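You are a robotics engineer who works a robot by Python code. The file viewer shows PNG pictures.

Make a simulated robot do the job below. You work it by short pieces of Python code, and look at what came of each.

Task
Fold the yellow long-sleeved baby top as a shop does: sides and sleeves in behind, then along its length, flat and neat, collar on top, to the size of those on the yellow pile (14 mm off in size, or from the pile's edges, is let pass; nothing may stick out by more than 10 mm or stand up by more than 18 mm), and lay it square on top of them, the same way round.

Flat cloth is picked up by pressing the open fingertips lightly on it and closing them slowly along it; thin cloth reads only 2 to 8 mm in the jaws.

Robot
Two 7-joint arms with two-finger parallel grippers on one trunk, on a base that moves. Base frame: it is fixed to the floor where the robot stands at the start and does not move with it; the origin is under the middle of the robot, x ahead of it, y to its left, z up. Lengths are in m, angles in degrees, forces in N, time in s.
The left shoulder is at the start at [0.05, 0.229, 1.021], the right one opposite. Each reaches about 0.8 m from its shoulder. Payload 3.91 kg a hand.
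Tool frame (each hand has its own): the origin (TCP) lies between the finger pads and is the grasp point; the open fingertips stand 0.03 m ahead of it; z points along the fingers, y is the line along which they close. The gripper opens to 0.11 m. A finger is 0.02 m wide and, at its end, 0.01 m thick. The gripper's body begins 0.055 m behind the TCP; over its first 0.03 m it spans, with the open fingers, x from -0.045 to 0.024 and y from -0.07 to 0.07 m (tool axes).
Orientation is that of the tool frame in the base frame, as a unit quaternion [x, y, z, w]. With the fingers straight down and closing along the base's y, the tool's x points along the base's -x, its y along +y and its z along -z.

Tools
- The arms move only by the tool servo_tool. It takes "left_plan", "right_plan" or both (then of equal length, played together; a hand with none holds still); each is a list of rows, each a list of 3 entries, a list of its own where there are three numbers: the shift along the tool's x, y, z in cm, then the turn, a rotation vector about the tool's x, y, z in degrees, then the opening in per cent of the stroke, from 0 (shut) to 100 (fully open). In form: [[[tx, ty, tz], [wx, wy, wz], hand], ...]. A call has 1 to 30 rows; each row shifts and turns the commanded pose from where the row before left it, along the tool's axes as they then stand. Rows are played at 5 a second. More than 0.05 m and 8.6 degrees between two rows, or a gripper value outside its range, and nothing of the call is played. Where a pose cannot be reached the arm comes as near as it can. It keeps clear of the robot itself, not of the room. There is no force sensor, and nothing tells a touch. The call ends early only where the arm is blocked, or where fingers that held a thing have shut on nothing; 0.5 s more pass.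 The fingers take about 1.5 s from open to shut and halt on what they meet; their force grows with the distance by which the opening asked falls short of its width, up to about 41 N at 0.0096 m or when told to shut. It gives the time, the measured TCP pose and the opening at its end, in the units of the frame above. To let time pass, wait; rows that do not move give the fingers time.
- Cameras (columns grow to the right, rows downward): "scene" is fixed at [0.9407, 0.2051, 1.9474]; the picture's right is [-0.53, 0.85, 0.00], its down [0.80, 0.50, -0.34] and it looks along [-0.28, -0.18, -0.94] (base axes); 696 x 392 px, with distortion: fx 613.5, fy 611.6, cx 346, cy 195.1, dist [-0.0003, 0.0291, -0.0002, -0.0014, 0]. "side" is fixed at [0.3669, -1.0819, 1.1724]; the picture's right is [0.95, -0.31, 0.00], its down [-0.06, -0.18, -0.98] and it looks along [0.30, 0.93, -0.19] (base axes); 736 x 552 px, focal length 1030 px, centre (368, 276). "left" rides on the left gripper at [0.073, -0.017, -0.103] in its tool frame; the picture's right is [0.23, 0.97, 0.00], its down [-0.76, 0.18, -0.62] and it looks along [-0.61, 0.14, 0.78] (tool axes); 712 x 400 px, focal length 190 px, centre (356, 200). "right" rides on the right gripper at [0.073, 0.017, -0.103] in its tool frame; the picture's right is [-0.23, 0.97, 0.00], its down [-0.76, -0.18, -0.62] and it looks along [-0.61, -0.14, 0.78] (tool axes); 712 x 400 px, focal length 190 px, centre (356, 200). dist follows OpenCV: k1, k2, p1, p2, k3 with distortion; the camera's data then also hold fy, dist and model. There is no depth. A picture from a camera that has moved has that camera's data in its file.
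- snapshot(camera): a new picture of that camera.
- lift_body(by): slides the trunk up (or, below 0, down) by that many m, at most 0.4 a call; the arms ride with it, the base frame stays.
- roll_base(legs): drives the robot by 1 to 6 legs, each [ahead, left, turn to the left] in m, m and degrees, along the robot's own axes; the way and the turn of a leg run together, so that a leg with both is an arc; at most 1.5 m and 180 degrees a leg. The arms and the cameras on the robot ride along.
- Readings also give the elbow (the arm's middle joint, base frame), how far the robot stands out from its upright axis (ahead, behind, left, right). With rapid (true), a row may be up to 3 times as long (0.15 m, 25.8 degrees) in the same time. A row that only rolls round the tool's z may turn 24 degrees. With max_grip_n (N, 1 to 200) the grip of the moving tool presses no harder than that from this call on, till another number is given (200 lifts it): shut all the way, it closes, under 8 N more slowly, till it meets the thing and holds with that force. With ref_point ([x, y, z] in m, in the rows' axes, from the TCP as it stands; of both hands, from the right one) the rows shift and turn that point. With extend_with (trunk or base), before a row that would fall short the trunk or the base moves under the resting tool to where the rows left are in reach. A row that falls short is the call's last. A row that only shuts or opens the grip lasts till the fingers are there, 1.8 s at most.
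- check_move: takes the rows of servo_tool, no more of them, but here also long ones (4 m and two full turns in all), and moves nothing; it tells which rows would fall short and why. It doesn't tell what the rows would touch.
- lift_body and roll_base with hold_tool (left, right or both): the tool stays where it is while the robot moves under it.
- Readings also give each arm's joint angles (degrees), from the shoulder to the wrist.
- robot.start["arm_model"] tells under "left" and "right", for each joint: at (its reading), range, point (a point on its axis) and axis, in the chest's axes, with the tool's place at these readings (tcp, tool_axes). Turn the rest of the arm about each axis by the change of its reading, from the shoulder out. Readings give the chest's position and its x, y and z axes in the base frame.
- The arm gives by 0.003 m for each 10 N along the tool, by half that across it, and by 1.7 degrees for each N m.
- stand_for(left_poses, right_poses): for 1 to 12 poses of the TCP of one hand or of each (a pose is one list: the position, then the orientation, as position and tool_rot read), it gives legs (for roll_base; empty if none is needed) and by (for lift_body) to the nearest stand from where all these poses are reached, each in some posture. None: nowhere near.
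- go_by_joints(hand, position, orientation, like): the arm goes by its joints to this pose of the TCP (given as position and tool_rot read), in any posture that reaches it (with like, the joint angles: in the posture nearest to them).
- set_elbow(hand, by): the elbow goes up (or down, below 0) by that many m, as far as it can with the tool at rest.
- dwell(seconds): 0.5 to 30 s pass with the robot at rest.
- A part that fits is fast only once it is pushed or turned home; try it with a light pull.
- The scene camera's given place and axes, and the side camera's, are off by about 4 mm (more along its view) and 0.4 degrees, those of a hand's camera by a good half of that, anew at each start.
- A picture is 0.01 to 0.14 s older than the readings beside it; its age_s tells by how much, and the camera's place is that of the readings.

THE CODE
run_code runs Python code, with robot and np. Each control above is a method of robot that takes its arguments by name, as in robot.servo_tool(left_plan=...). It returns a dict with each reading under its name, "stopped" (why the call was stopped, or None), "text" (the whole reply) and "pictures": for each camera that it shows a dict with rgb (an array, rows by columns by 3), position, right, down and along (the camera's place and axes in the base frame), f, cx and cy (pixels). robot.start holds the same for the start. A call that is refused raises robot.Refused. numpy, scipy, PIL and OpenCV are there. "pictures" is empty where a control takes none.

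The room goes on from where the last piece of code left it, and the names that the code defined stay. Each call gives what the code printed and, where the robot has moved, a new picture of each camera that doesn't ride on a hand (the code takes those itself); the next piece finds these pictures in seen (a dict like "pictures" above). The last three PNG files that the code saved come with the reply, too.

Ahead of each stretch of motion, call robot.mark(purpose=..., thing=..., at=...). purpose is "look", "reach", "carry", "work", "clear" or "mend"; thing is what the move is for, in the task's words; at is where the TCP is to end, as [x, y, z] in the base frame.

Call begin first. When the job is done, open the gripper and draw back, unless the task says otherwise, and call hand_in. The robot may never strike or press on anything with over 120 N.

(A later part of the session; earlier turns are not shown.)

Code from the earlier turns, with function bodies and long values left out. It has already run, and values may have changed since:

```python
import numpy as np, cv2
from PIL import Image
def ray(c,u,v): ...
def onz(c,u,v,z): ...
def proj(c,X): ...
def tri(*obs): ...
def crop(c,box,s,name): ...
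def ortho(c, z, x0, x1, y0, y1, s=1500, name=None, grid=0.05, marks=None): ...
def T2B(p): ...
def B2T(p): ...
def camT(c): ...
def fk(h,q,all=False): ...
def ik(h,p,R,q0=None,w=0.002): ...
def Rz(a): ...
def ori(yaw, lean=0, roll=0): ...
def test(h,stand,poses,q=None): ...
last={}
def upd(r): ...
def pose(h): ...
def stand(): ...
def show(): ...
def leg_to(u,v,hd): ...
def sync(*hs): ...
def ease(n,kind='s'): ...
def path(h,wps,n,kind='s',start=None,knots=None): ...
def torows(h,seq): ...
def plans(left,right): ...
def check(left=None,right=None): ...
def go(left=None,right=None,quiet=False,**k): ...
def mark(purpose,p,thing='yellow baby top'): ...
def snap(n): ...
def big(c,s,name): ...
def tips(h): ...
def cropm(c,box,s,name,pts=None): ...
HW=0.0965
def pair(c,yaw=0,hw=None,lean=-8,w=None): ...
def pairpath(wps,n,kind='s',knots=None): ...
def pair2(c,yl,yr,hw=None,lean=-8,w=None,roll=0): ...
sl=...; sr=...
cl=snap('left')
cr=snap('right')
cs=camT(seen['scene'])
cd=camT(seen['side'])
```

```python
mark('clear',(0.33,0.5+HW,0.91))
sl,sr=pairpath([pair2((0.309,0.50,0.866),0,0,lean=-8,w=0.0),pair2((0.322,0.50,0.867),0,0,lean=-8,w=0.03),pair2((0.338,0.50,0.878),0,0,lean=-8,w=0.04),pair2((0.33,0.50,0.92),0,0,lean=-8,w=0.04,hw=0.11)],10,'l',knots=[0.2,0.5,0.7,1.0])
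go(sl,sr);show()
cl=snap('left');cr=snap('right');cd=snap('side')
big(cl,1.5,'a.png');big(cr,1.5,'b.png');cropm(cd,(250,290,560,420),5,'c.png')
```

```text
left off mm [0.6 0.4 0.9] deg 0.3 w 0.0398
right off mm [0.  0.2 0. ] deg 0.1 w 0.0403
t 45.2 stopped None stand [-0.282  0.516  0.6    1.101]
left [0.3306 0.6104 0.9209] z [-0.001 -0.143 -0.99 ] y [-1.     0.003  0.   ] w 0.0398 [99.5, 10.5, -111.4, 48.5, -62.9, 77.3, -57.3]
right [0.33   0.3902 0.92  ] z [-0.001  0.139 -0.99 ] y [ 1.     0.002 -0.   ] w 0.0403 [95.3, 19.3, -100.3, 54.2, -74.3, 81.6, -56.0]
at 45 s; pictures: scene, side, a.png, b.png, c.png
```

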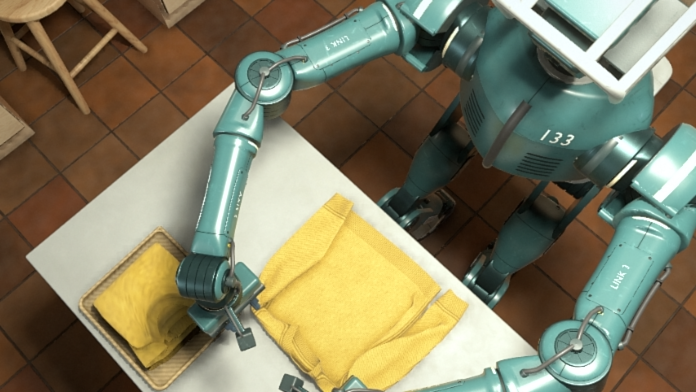

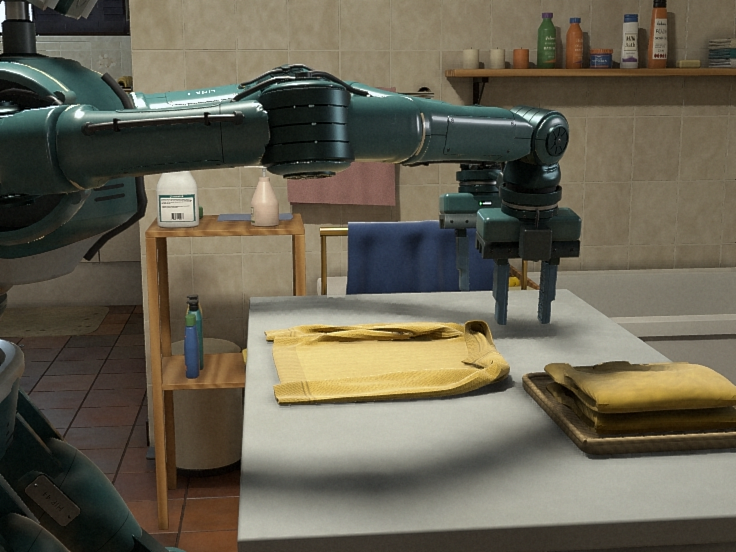

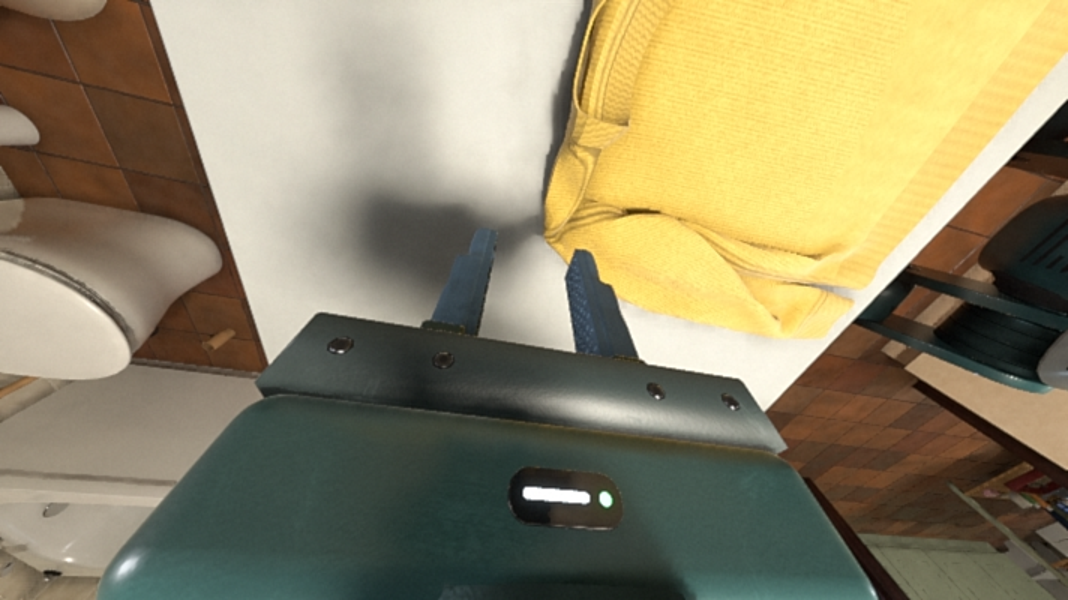

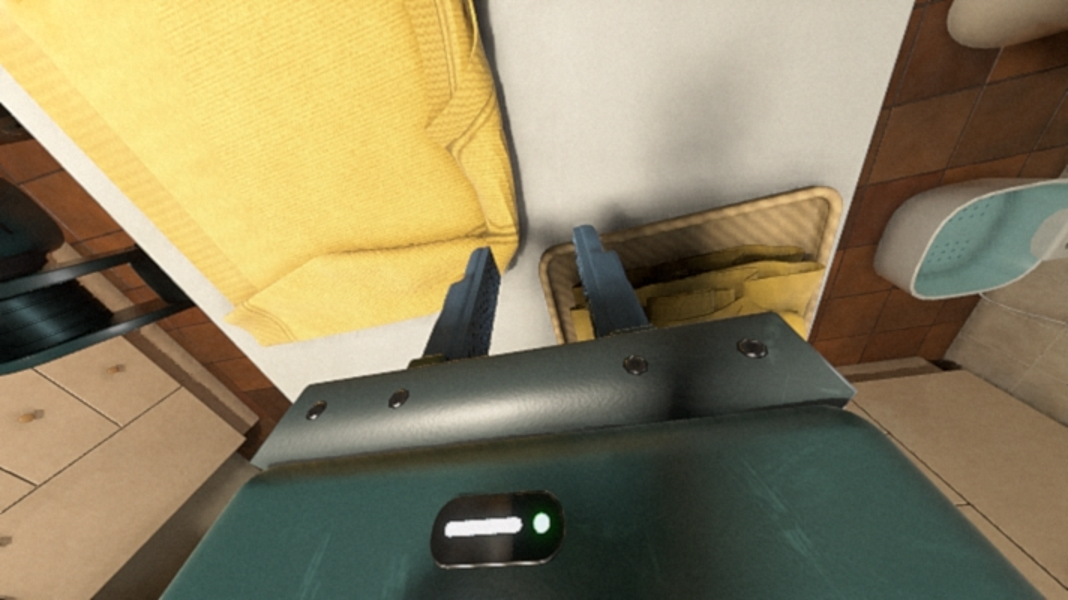

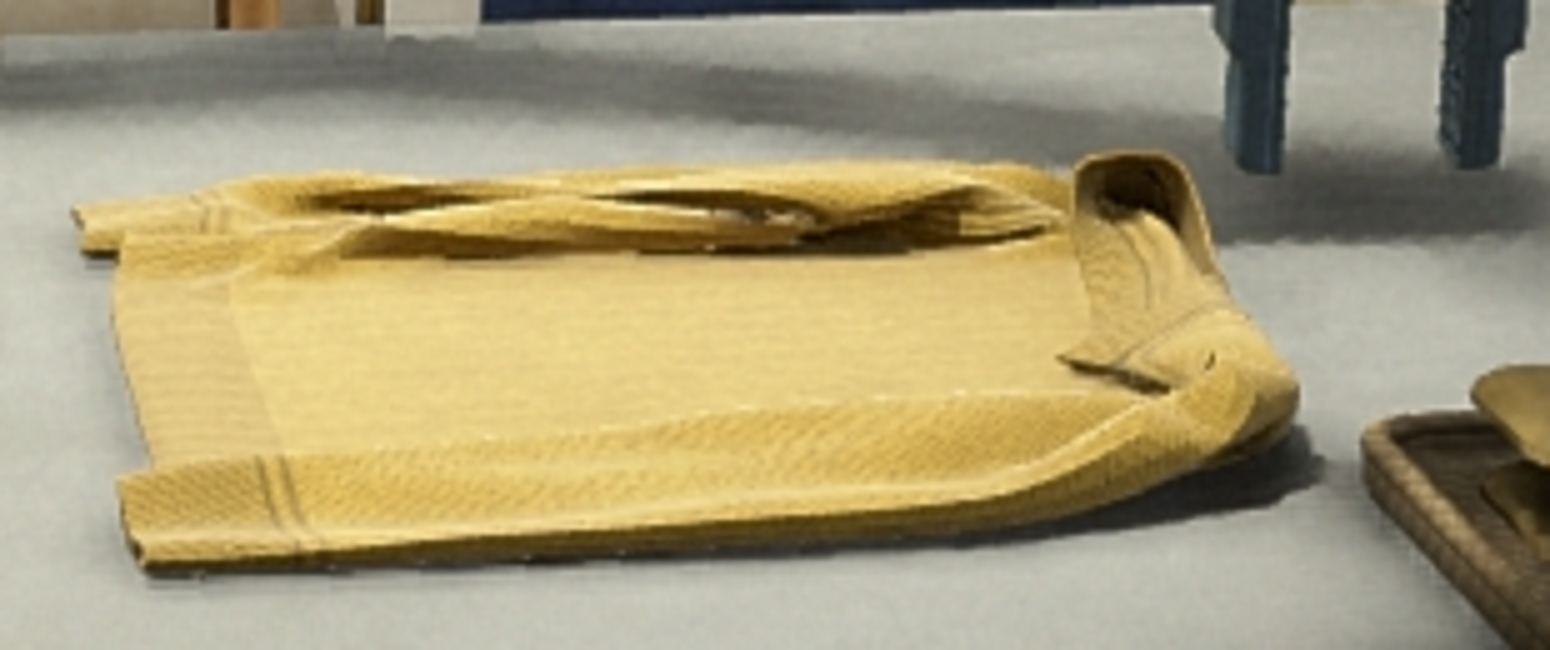

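```python
cs=camT(seen['scene'])
ortho(cs,0.825,-0.03,0.40,0.28,0.74,2600,'a.png')
a=ortho(cl,0.825,-0.03,0.40,0.48,0.72,2600)
b=ortho(cr,0.825,-0.03,0.40,0.28,0.52,2600)
Image.fromarray(np.hstack([a,b])).save('b.png')
```

```text
at 45 s; pictures: a.png, b.png
```

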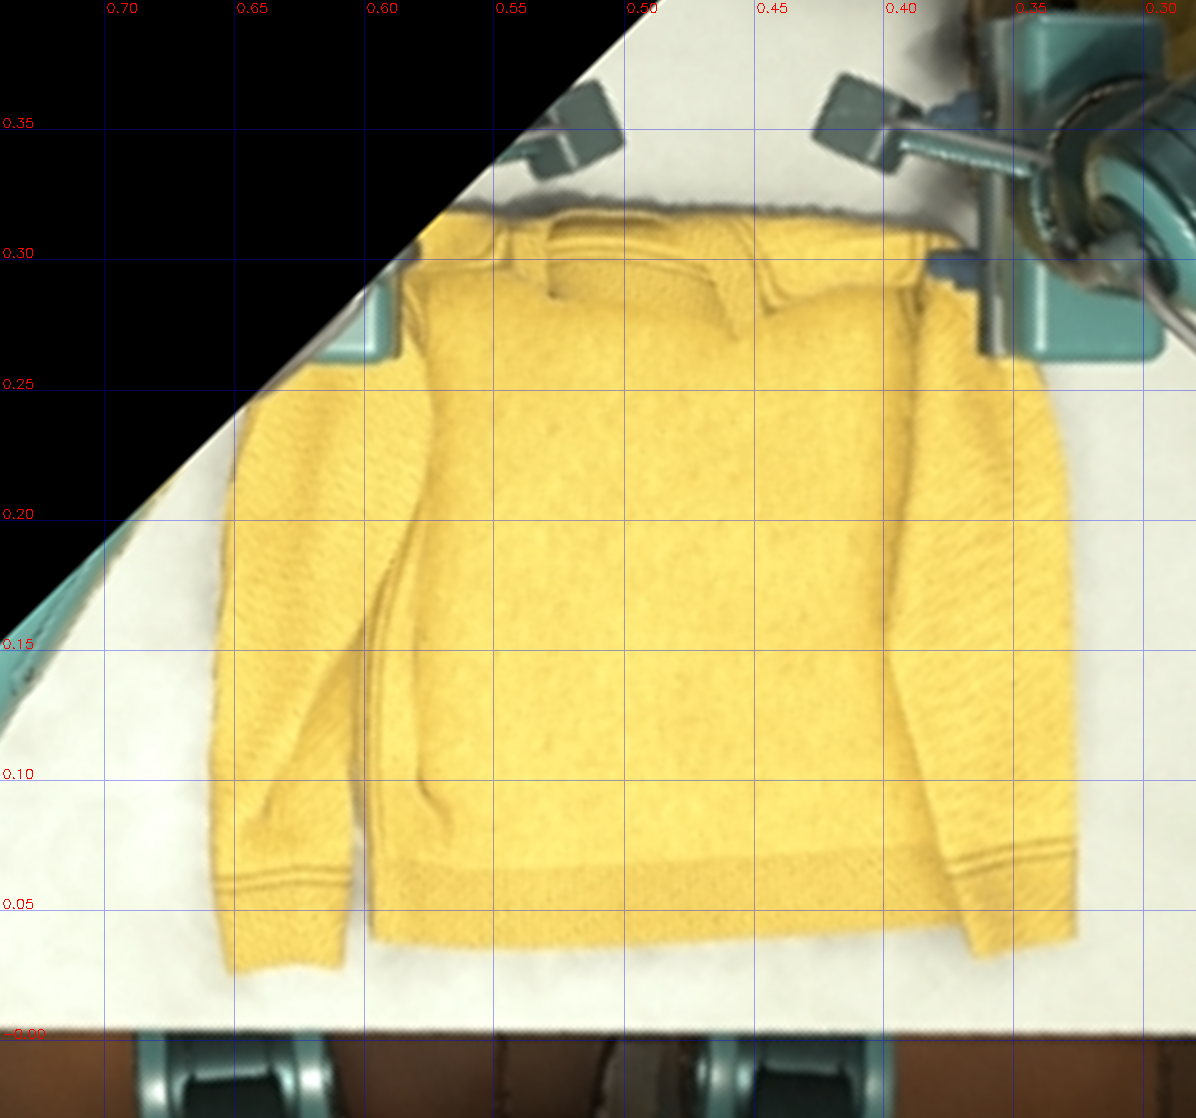

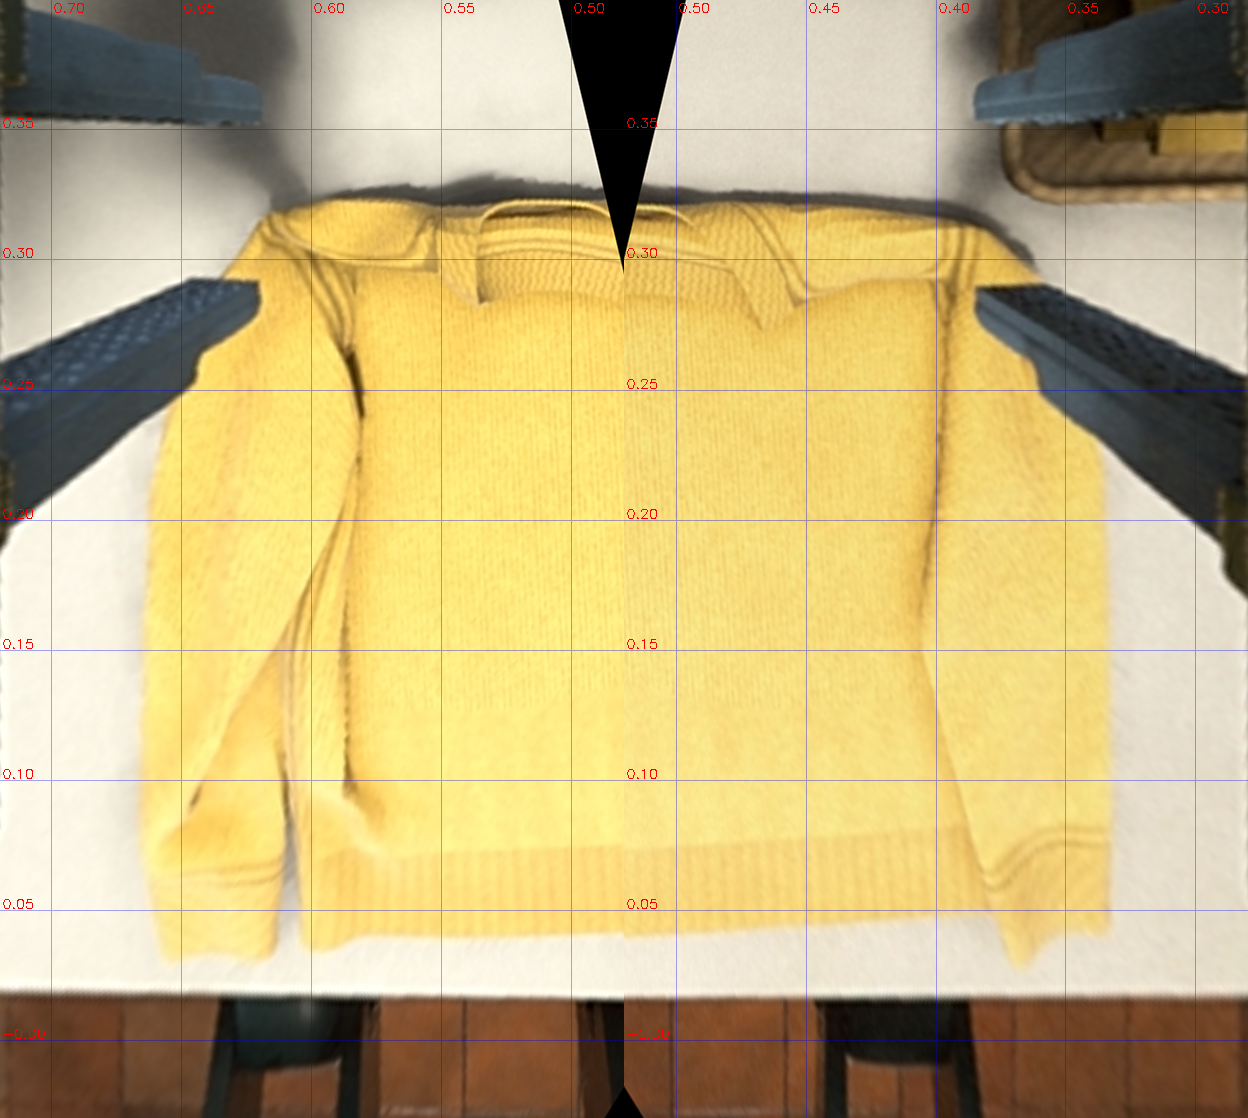

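```python
def pr(u,z,hw,lean,w,v=0.502,dz=0.004):
    a,b=pair2((u,v,z),0,0,hw=hw,lean=lean,w=w); a[0][2]+=dz; return a,b
sl,sr=pairpath([pr(0.27,0.895,0.08,-15,0.012),pr(0.243,0.868,0.062,-20,0.012),pr(0.252,0.857,0.06,-20,0.012)],8)
mark('mend',(0.34,0.562,0.865),'collar of the yellow baby top')
check(sl,sr)
go(sl,sr);show()
cl=snap('left');cr=snap('right');cd=snap('side')
cropm(cl,(200,0,520,240),4,'a.png');cropm(cr,(200,0,520,240),4,'b.png');cropm(cd,(400,290,560,400),8,'c.png')
```

```text
left_plan 8 max step cm 2.2 deg 2.3
right_plan 8 max step cm 2.2 deg 2.3
every row is in reach
left off mm [ 0.4 -0.2 -0.1] deg 0.3 w 0.0116
right off mm [ 0.   1.2 -0.7] deg 0.3 w 0.0112
t 47.1 stopped None stand [-0.282  0.516  0.6    1.101]
left [0.2524 0.5618 0.8609] z [-0.005 -0.341 -0.94 ] y [-1.     0.004  0.004] w 0.0116 [97.3, 20.3, -113.4, 76.8, -63.5, 56.5, -44.1]
right [0.252  0.4432 0.8563] z [-0.005  0.341 -0.94 ] y [ 1.     0.001 -0.005] w 0.0112 [89.6, 29.0, -101.5, 80.4, -74.6, 63.4, -42.7]
at 47 s; pictures: scene, side, a.png, b.png, c.png
```

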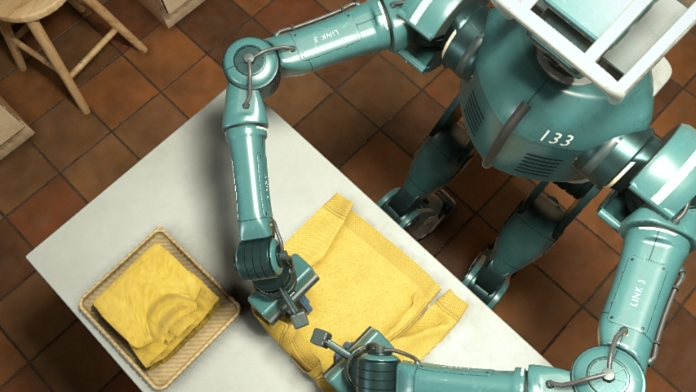

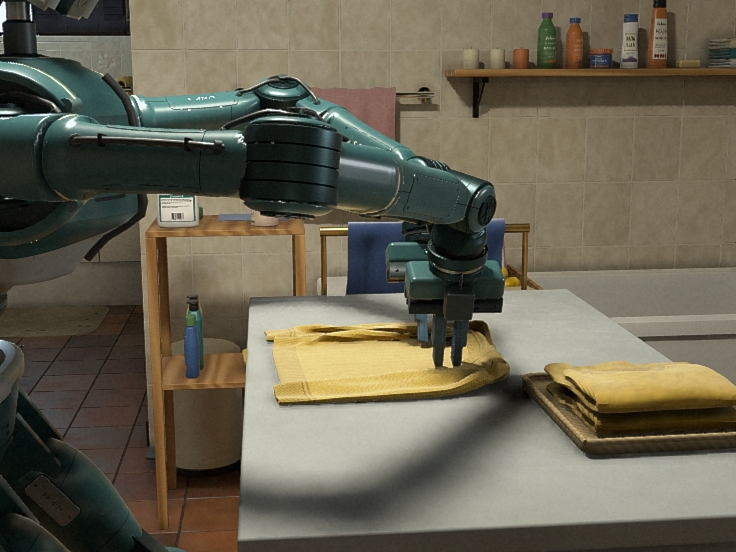

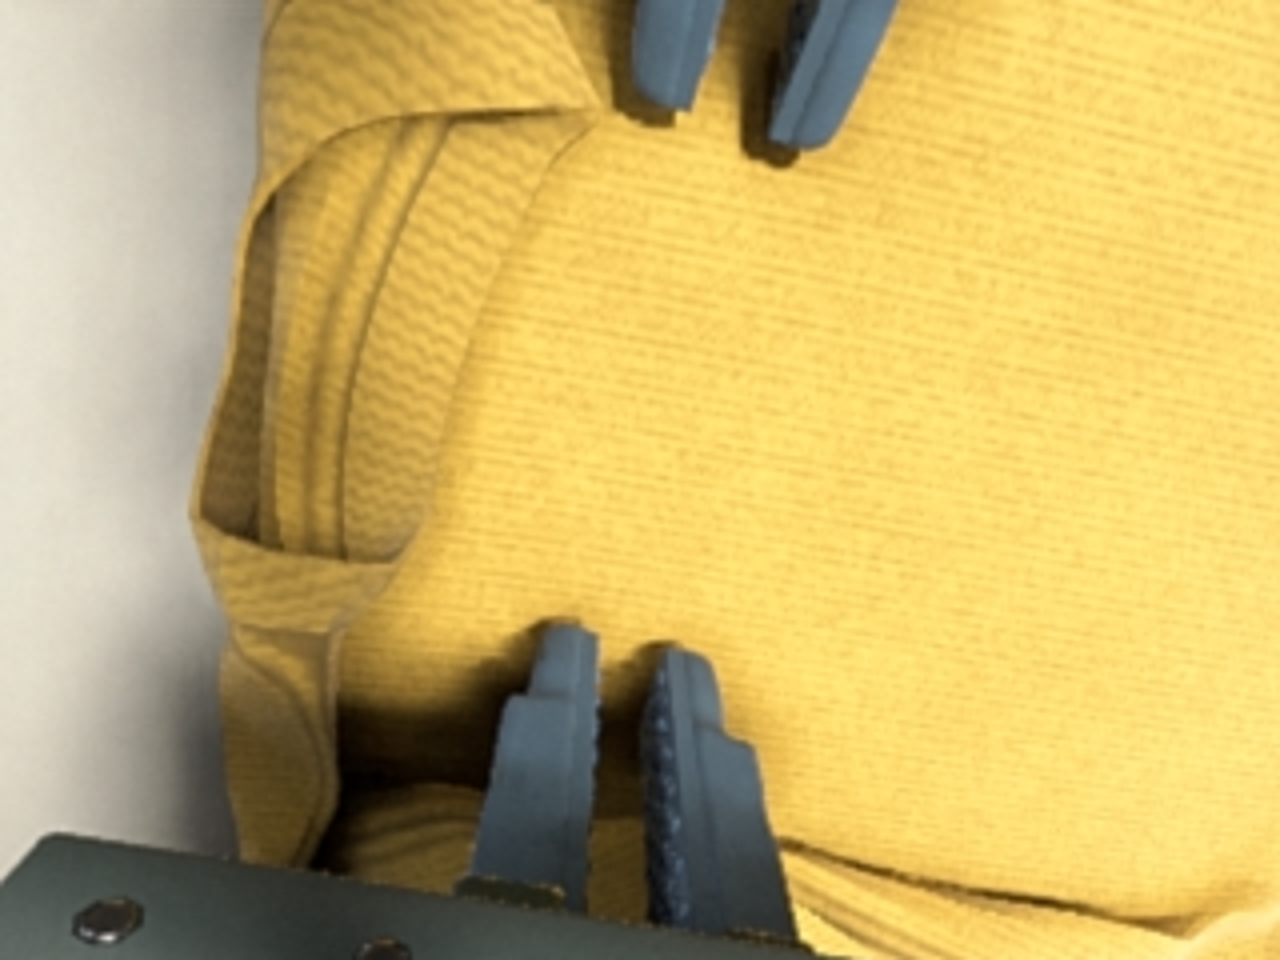

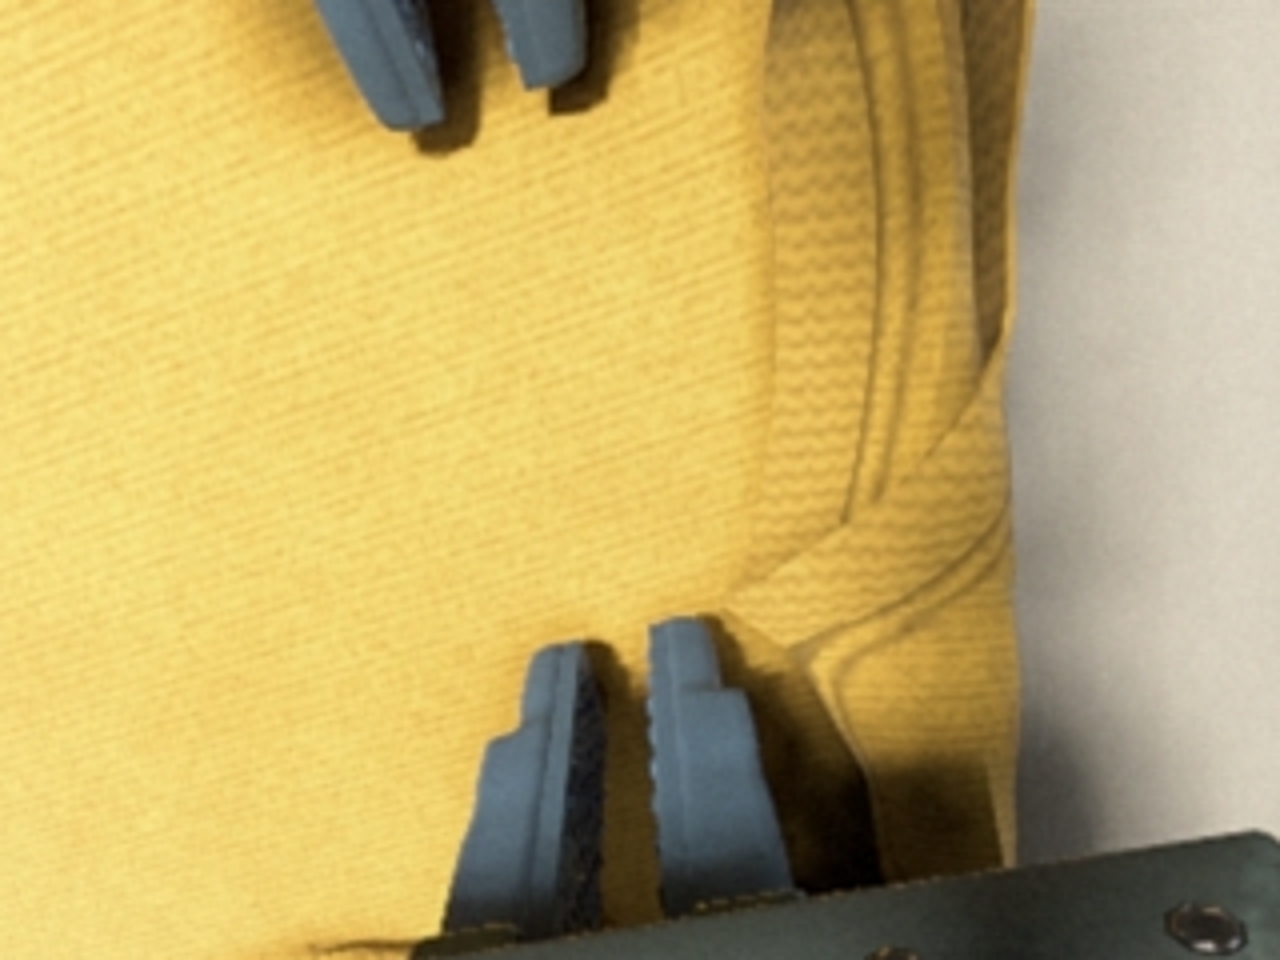

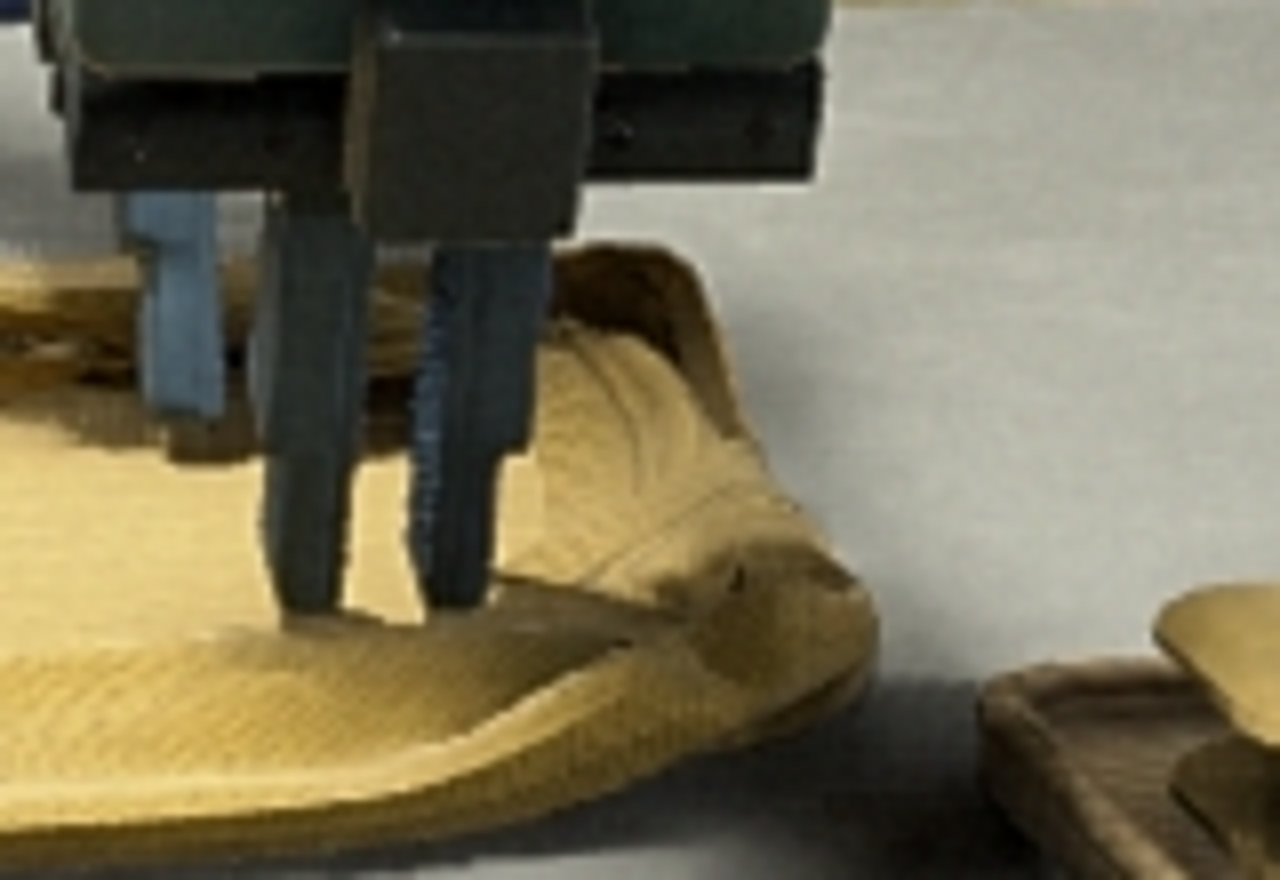

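```python
sl,sr=pairpath([pr(0.28,0.860,0.06,-20,0.012),pr(0.305,0.866,0.061,-20,0.012),pr(0.33,0.862,0.062,-20,0.012),pr(0.348,0.858,0.062,-20,0.012)],9,'l')
check(sl,sr)
go(sl,sr);show()
cl=snap('left');cr=snap('right');cd=snap('side')
big(cl,1.5,'a.png');big(cr,1.5,'b.png');cropm(cd,(420,290,600,400),8,'c.png')
```

```text
left_plan 9 max step cm 1.1 deg 0.0
right_plan 9 max step cm 1.1 deg 0.0
every row is in reach
left off mm [-0.1 -1.3  0.9] deg 0.4 w 0.0116
right off mm [-0.1  0.8 -0.3] deg 0.1 w 0.0112
t 49.4 stopped None stand [-0.282  0.516  0.6    1.101]
left [0.3479 0.5627 0.8629] z [-0.006 -0.342 -0.94 ] y [-1.     0.004  0.005] w 0.0116 [88.9, 3.5, -106.8, 33.4, -57.7, 71.4, -66.6]
right [0.3479 0.4408 0.8577] z [-0.001  0.343 -0.939] y [ 1.    -0.    -0.001] w 0.0112 [85.8, 12.4, -96.4, 41.3, -68.9, 72.9, -64.4]
at 50 s; pictures: scene, side, a.png, b.png, c.png
```

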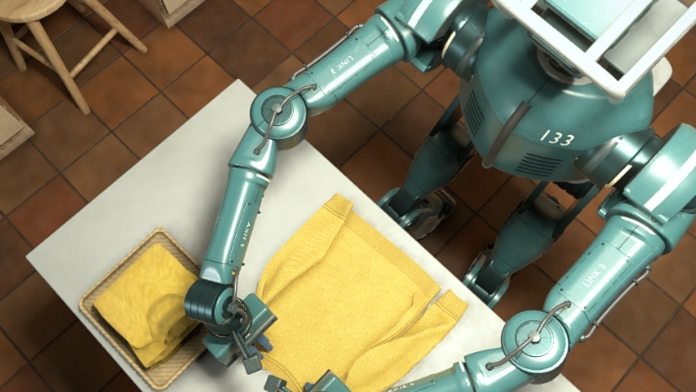

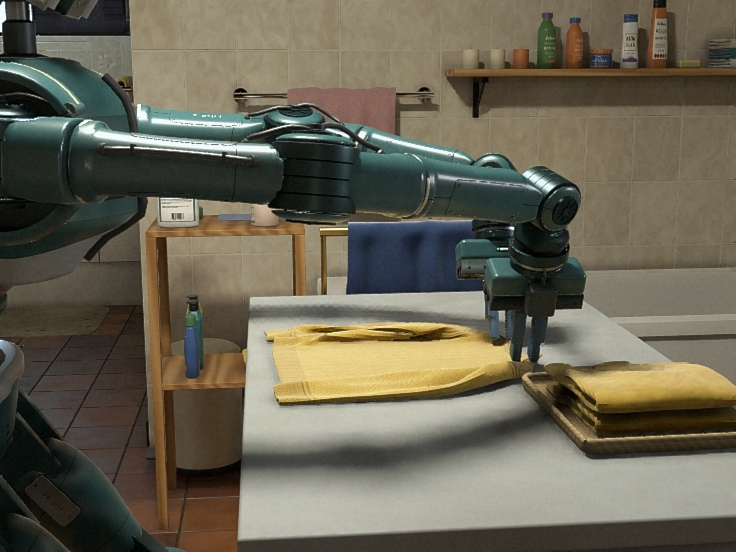

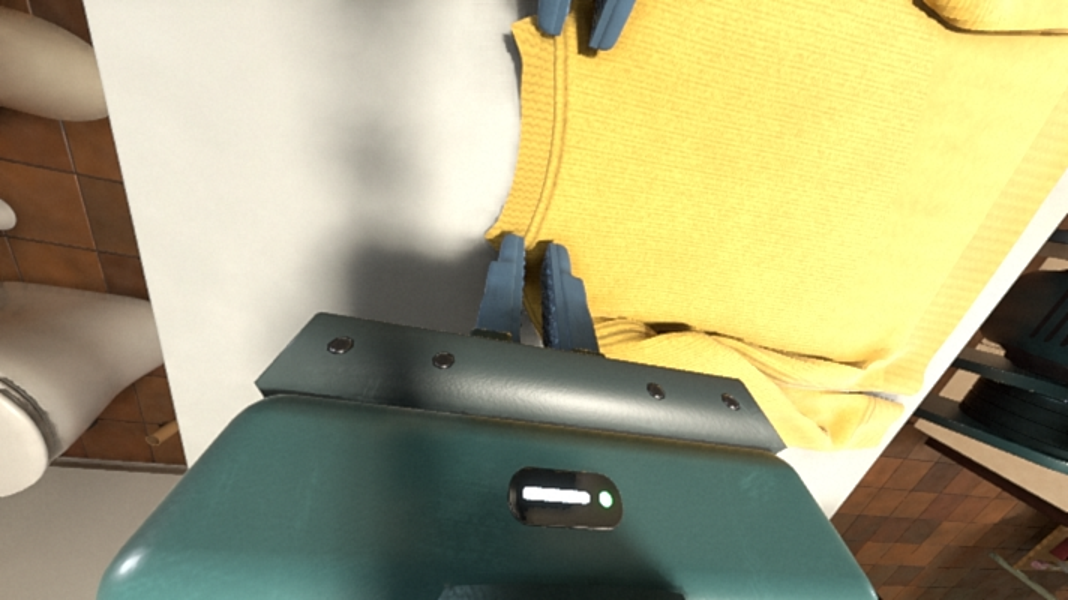

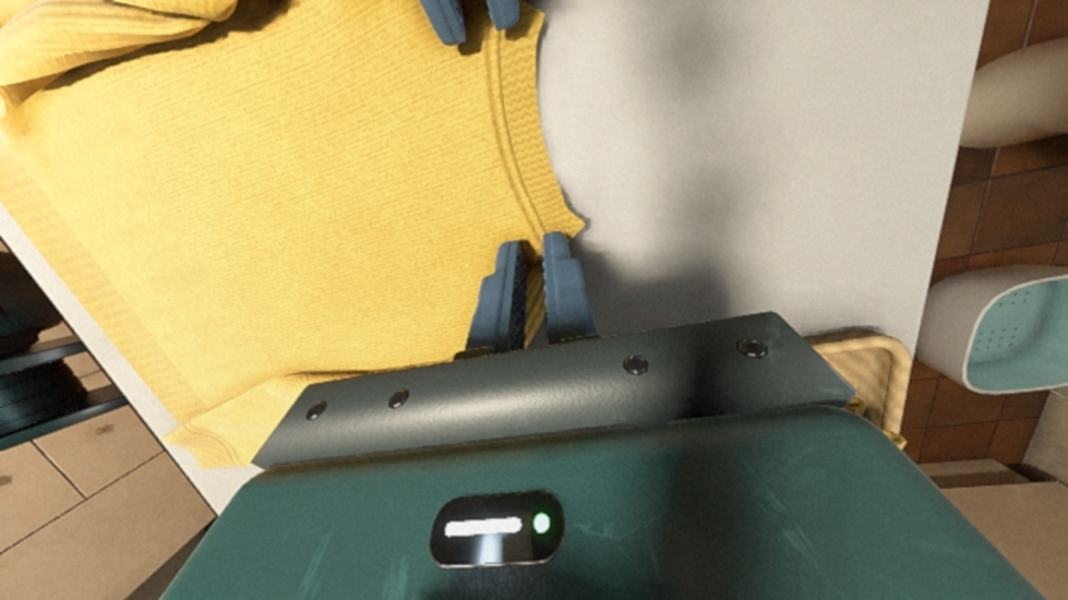

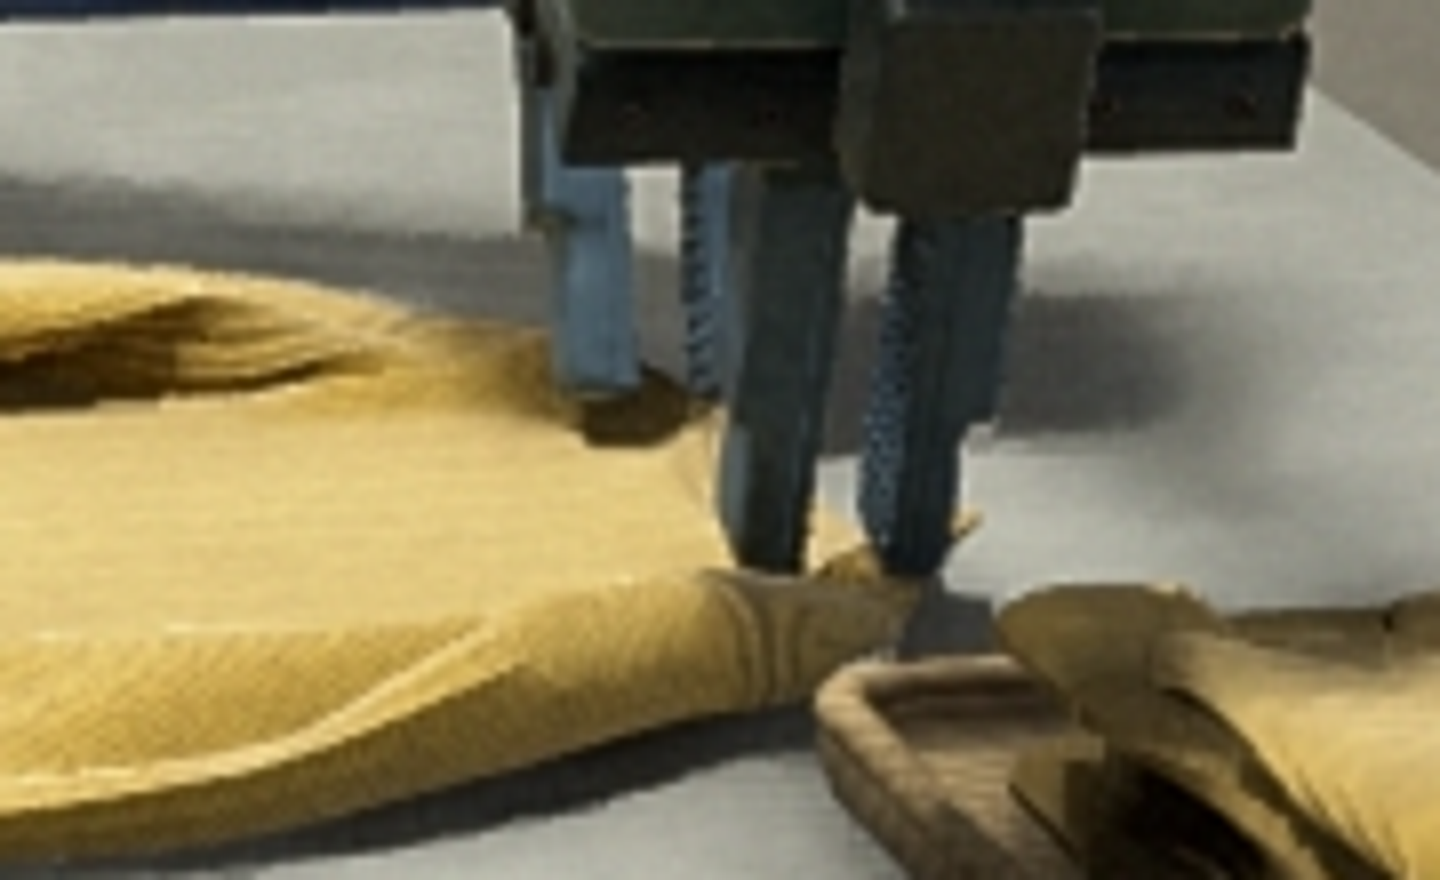

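```python
sl=path('left',[((0.335,0.60,0.91),ori(84,-15),0.02),((0.26,0.76,0.96),ori(45,-5),0.03),((0.17,0.83,0.95),ori(5,0),0.03)],16)
sr=path('right',[((0.325,0.435,0.90),ori(-90,-17),0.02),((0.18,0.52,0.93),ori(-90,-8),0.035),((0.075,0.625,0.90),ori(-90,-1),0.035),((0.0575,0.637,0.872),ori(-90,0),0.035)],16)
check(sl,sr)
mark('reach',(0.0575,0.637,0.85),'left cuff of the yellow baby top')
go(sl,sr);show()
cl=snap('left');cr=snap('right');cs=snap('scene')
ortho(cr,0.824,-0.03,0.40,0.45,0.75,2600,'a.png',marks=list(tips('right')))
ortho(cs,0.825,-0.03,0.40,0.28,0.74,2600,'b.png')
big(cl,1.5,'c.png')
```

```text
left_plan 16 max step cm 3.8 deg 7.7
right_plan 16 max step cm 3.7 deg 1.7
every row is in reach
left off mm [0.2 0.2 0.5] deg 0.4 w 0.0286
right off mm [-0.4  0.2  0. ] deg 0.2 w 0.0363
t 53.2 stopped None stand [-0.282  0.516  0.6    1.101]
left [0.1702 0.8302 0.9505] z [ 0.004 -0.001 -1.   ] y [-0.081  0.997 -0.002] w 0.0286 [112.8, 59.7, -112.2, 103.0, -79.5, 85.1, -135.4]
right [0.0571 0.6372 0.872 ] z [ 0.    -0.003 -1.   ] y [1. 0. 0.] w 0.0363 [100.2, -7.1, -106.3, 92.6, -80.1, 72.3, 7.3]
at 53 s; pictures: scene, side, a.png, b.png, c.png
```

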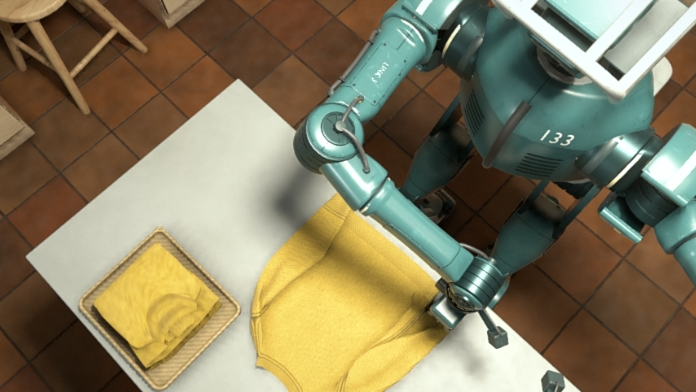

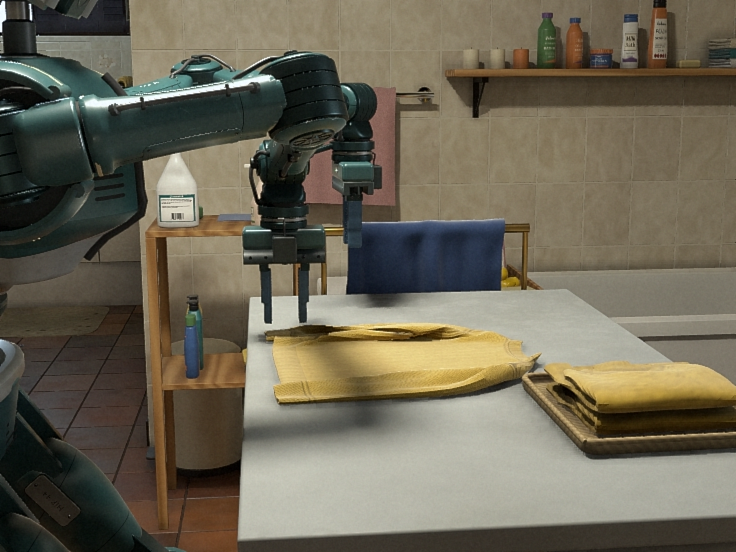

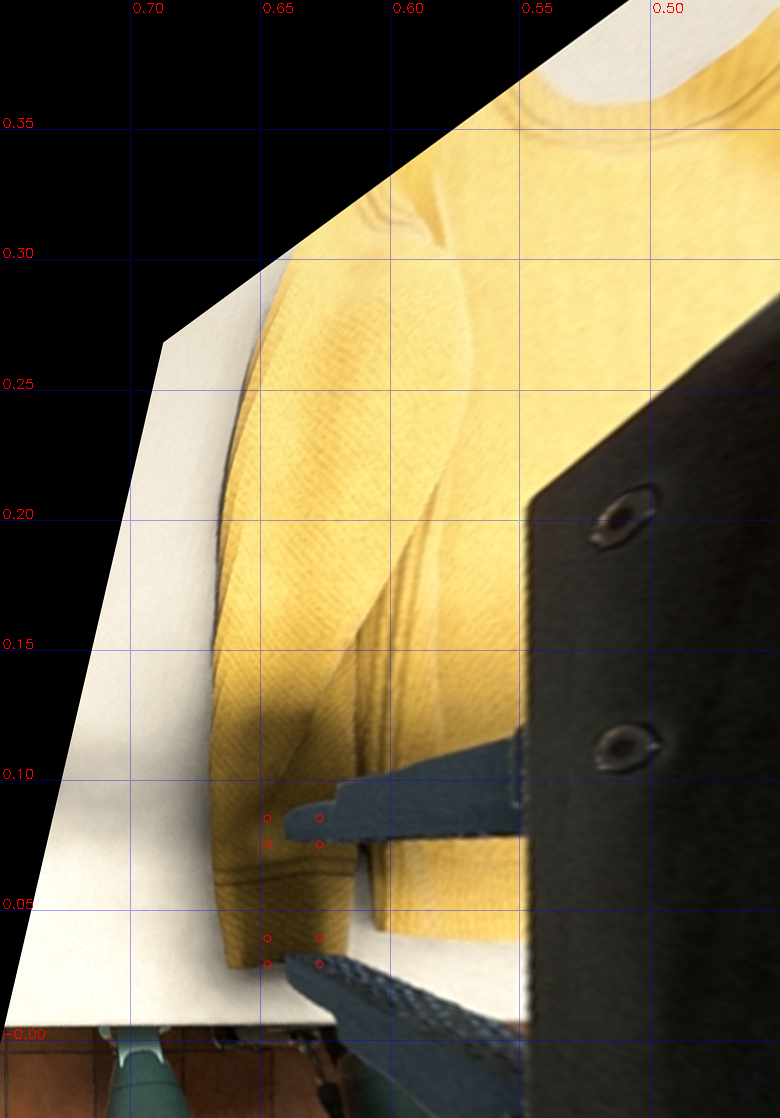

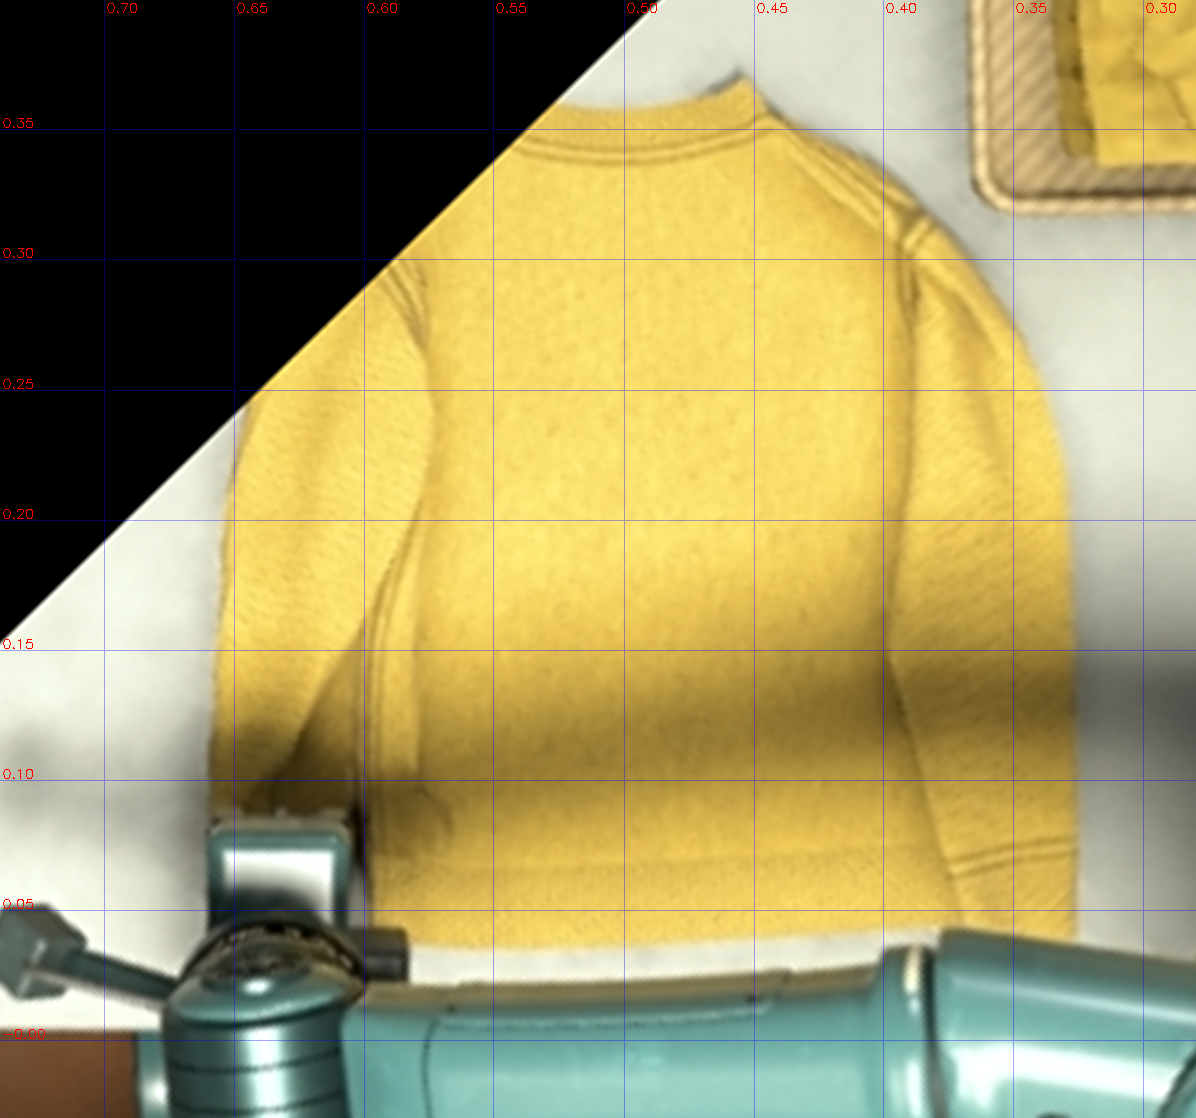

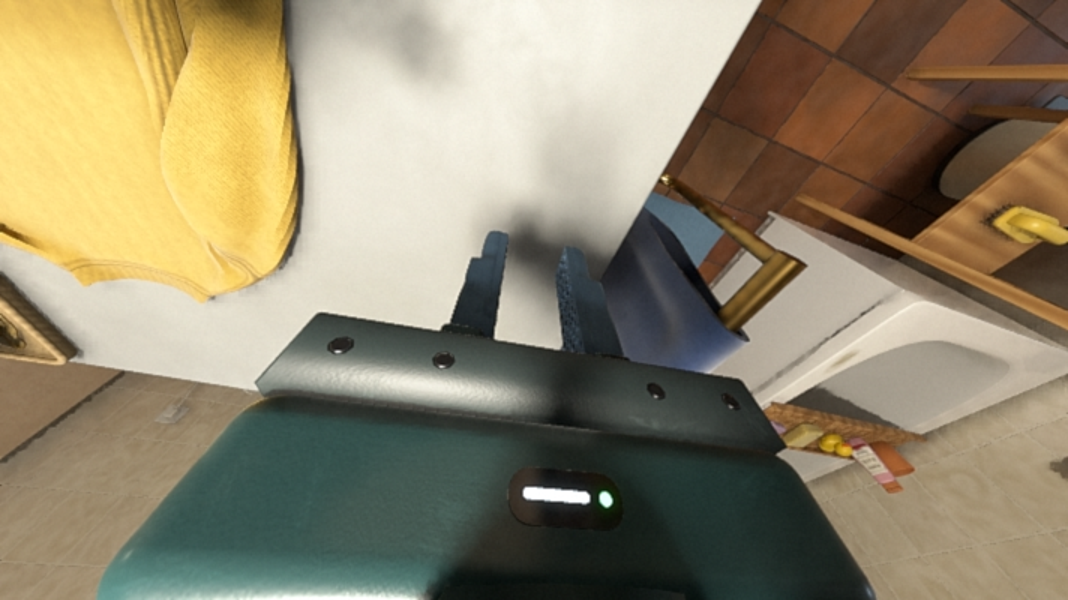

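```python
go(None,path('right',[((0.056,0.640,0.8495),None,None)],4,'out'));show()
```

```text
right off mm [-0.4  0.1  2.4] deg 0.1 w 0.0333
t 54.4 stopped None stand [-0.282  0.516  0.6    1.101]
left [0.1701 0.8299 0.9505] z [ 0.002 -0.002 -1.   ] y [-0.081  0.997 -0.002] w 0.0286 [112.7, 59.7, -112.2, 102.9, -79.5, 85.1, -135.4]
right [0.0556 0.6401 0.8519] z [ 0.  0. -1.] y [1.    0.001 0.   ] w 0.0333 [98.2, -8.3, -108.1, 91.5, -81.9, 70.7, 7.7]
at 54 s; pictures: scene, side
```

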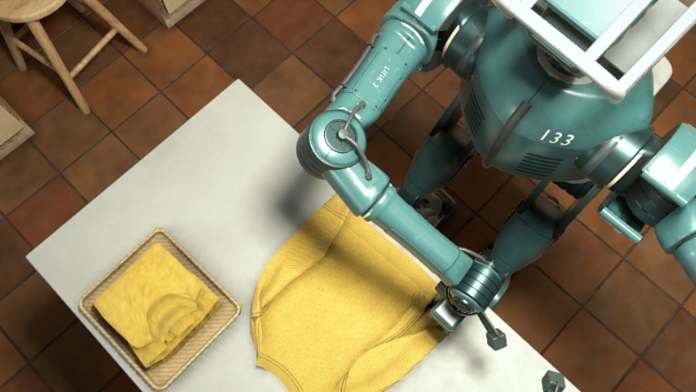

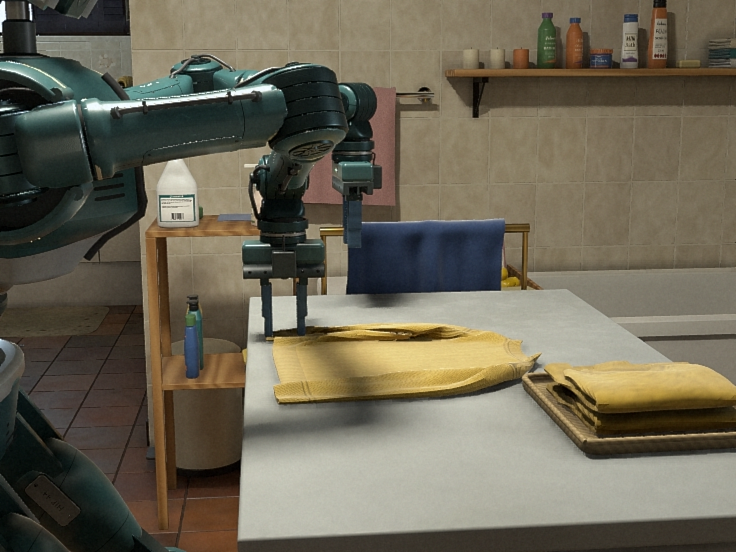

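```python
go(None,path('right',[((0.070,0.640,0.8495),None,0.0)],9,'l'))
print(last['clock'])
cr=snap('right');cd=snap('side')
cropm(cr,(240,60,480,240),5,'b.png');cropm(cd,(240,290,360,370),8,'c.png')
```

```text
right off mm [-1.   1.   2.5] deg 0.4 w 0.0039
56.5
at 57 s; pictures: scene, side, b.png, c.png
```

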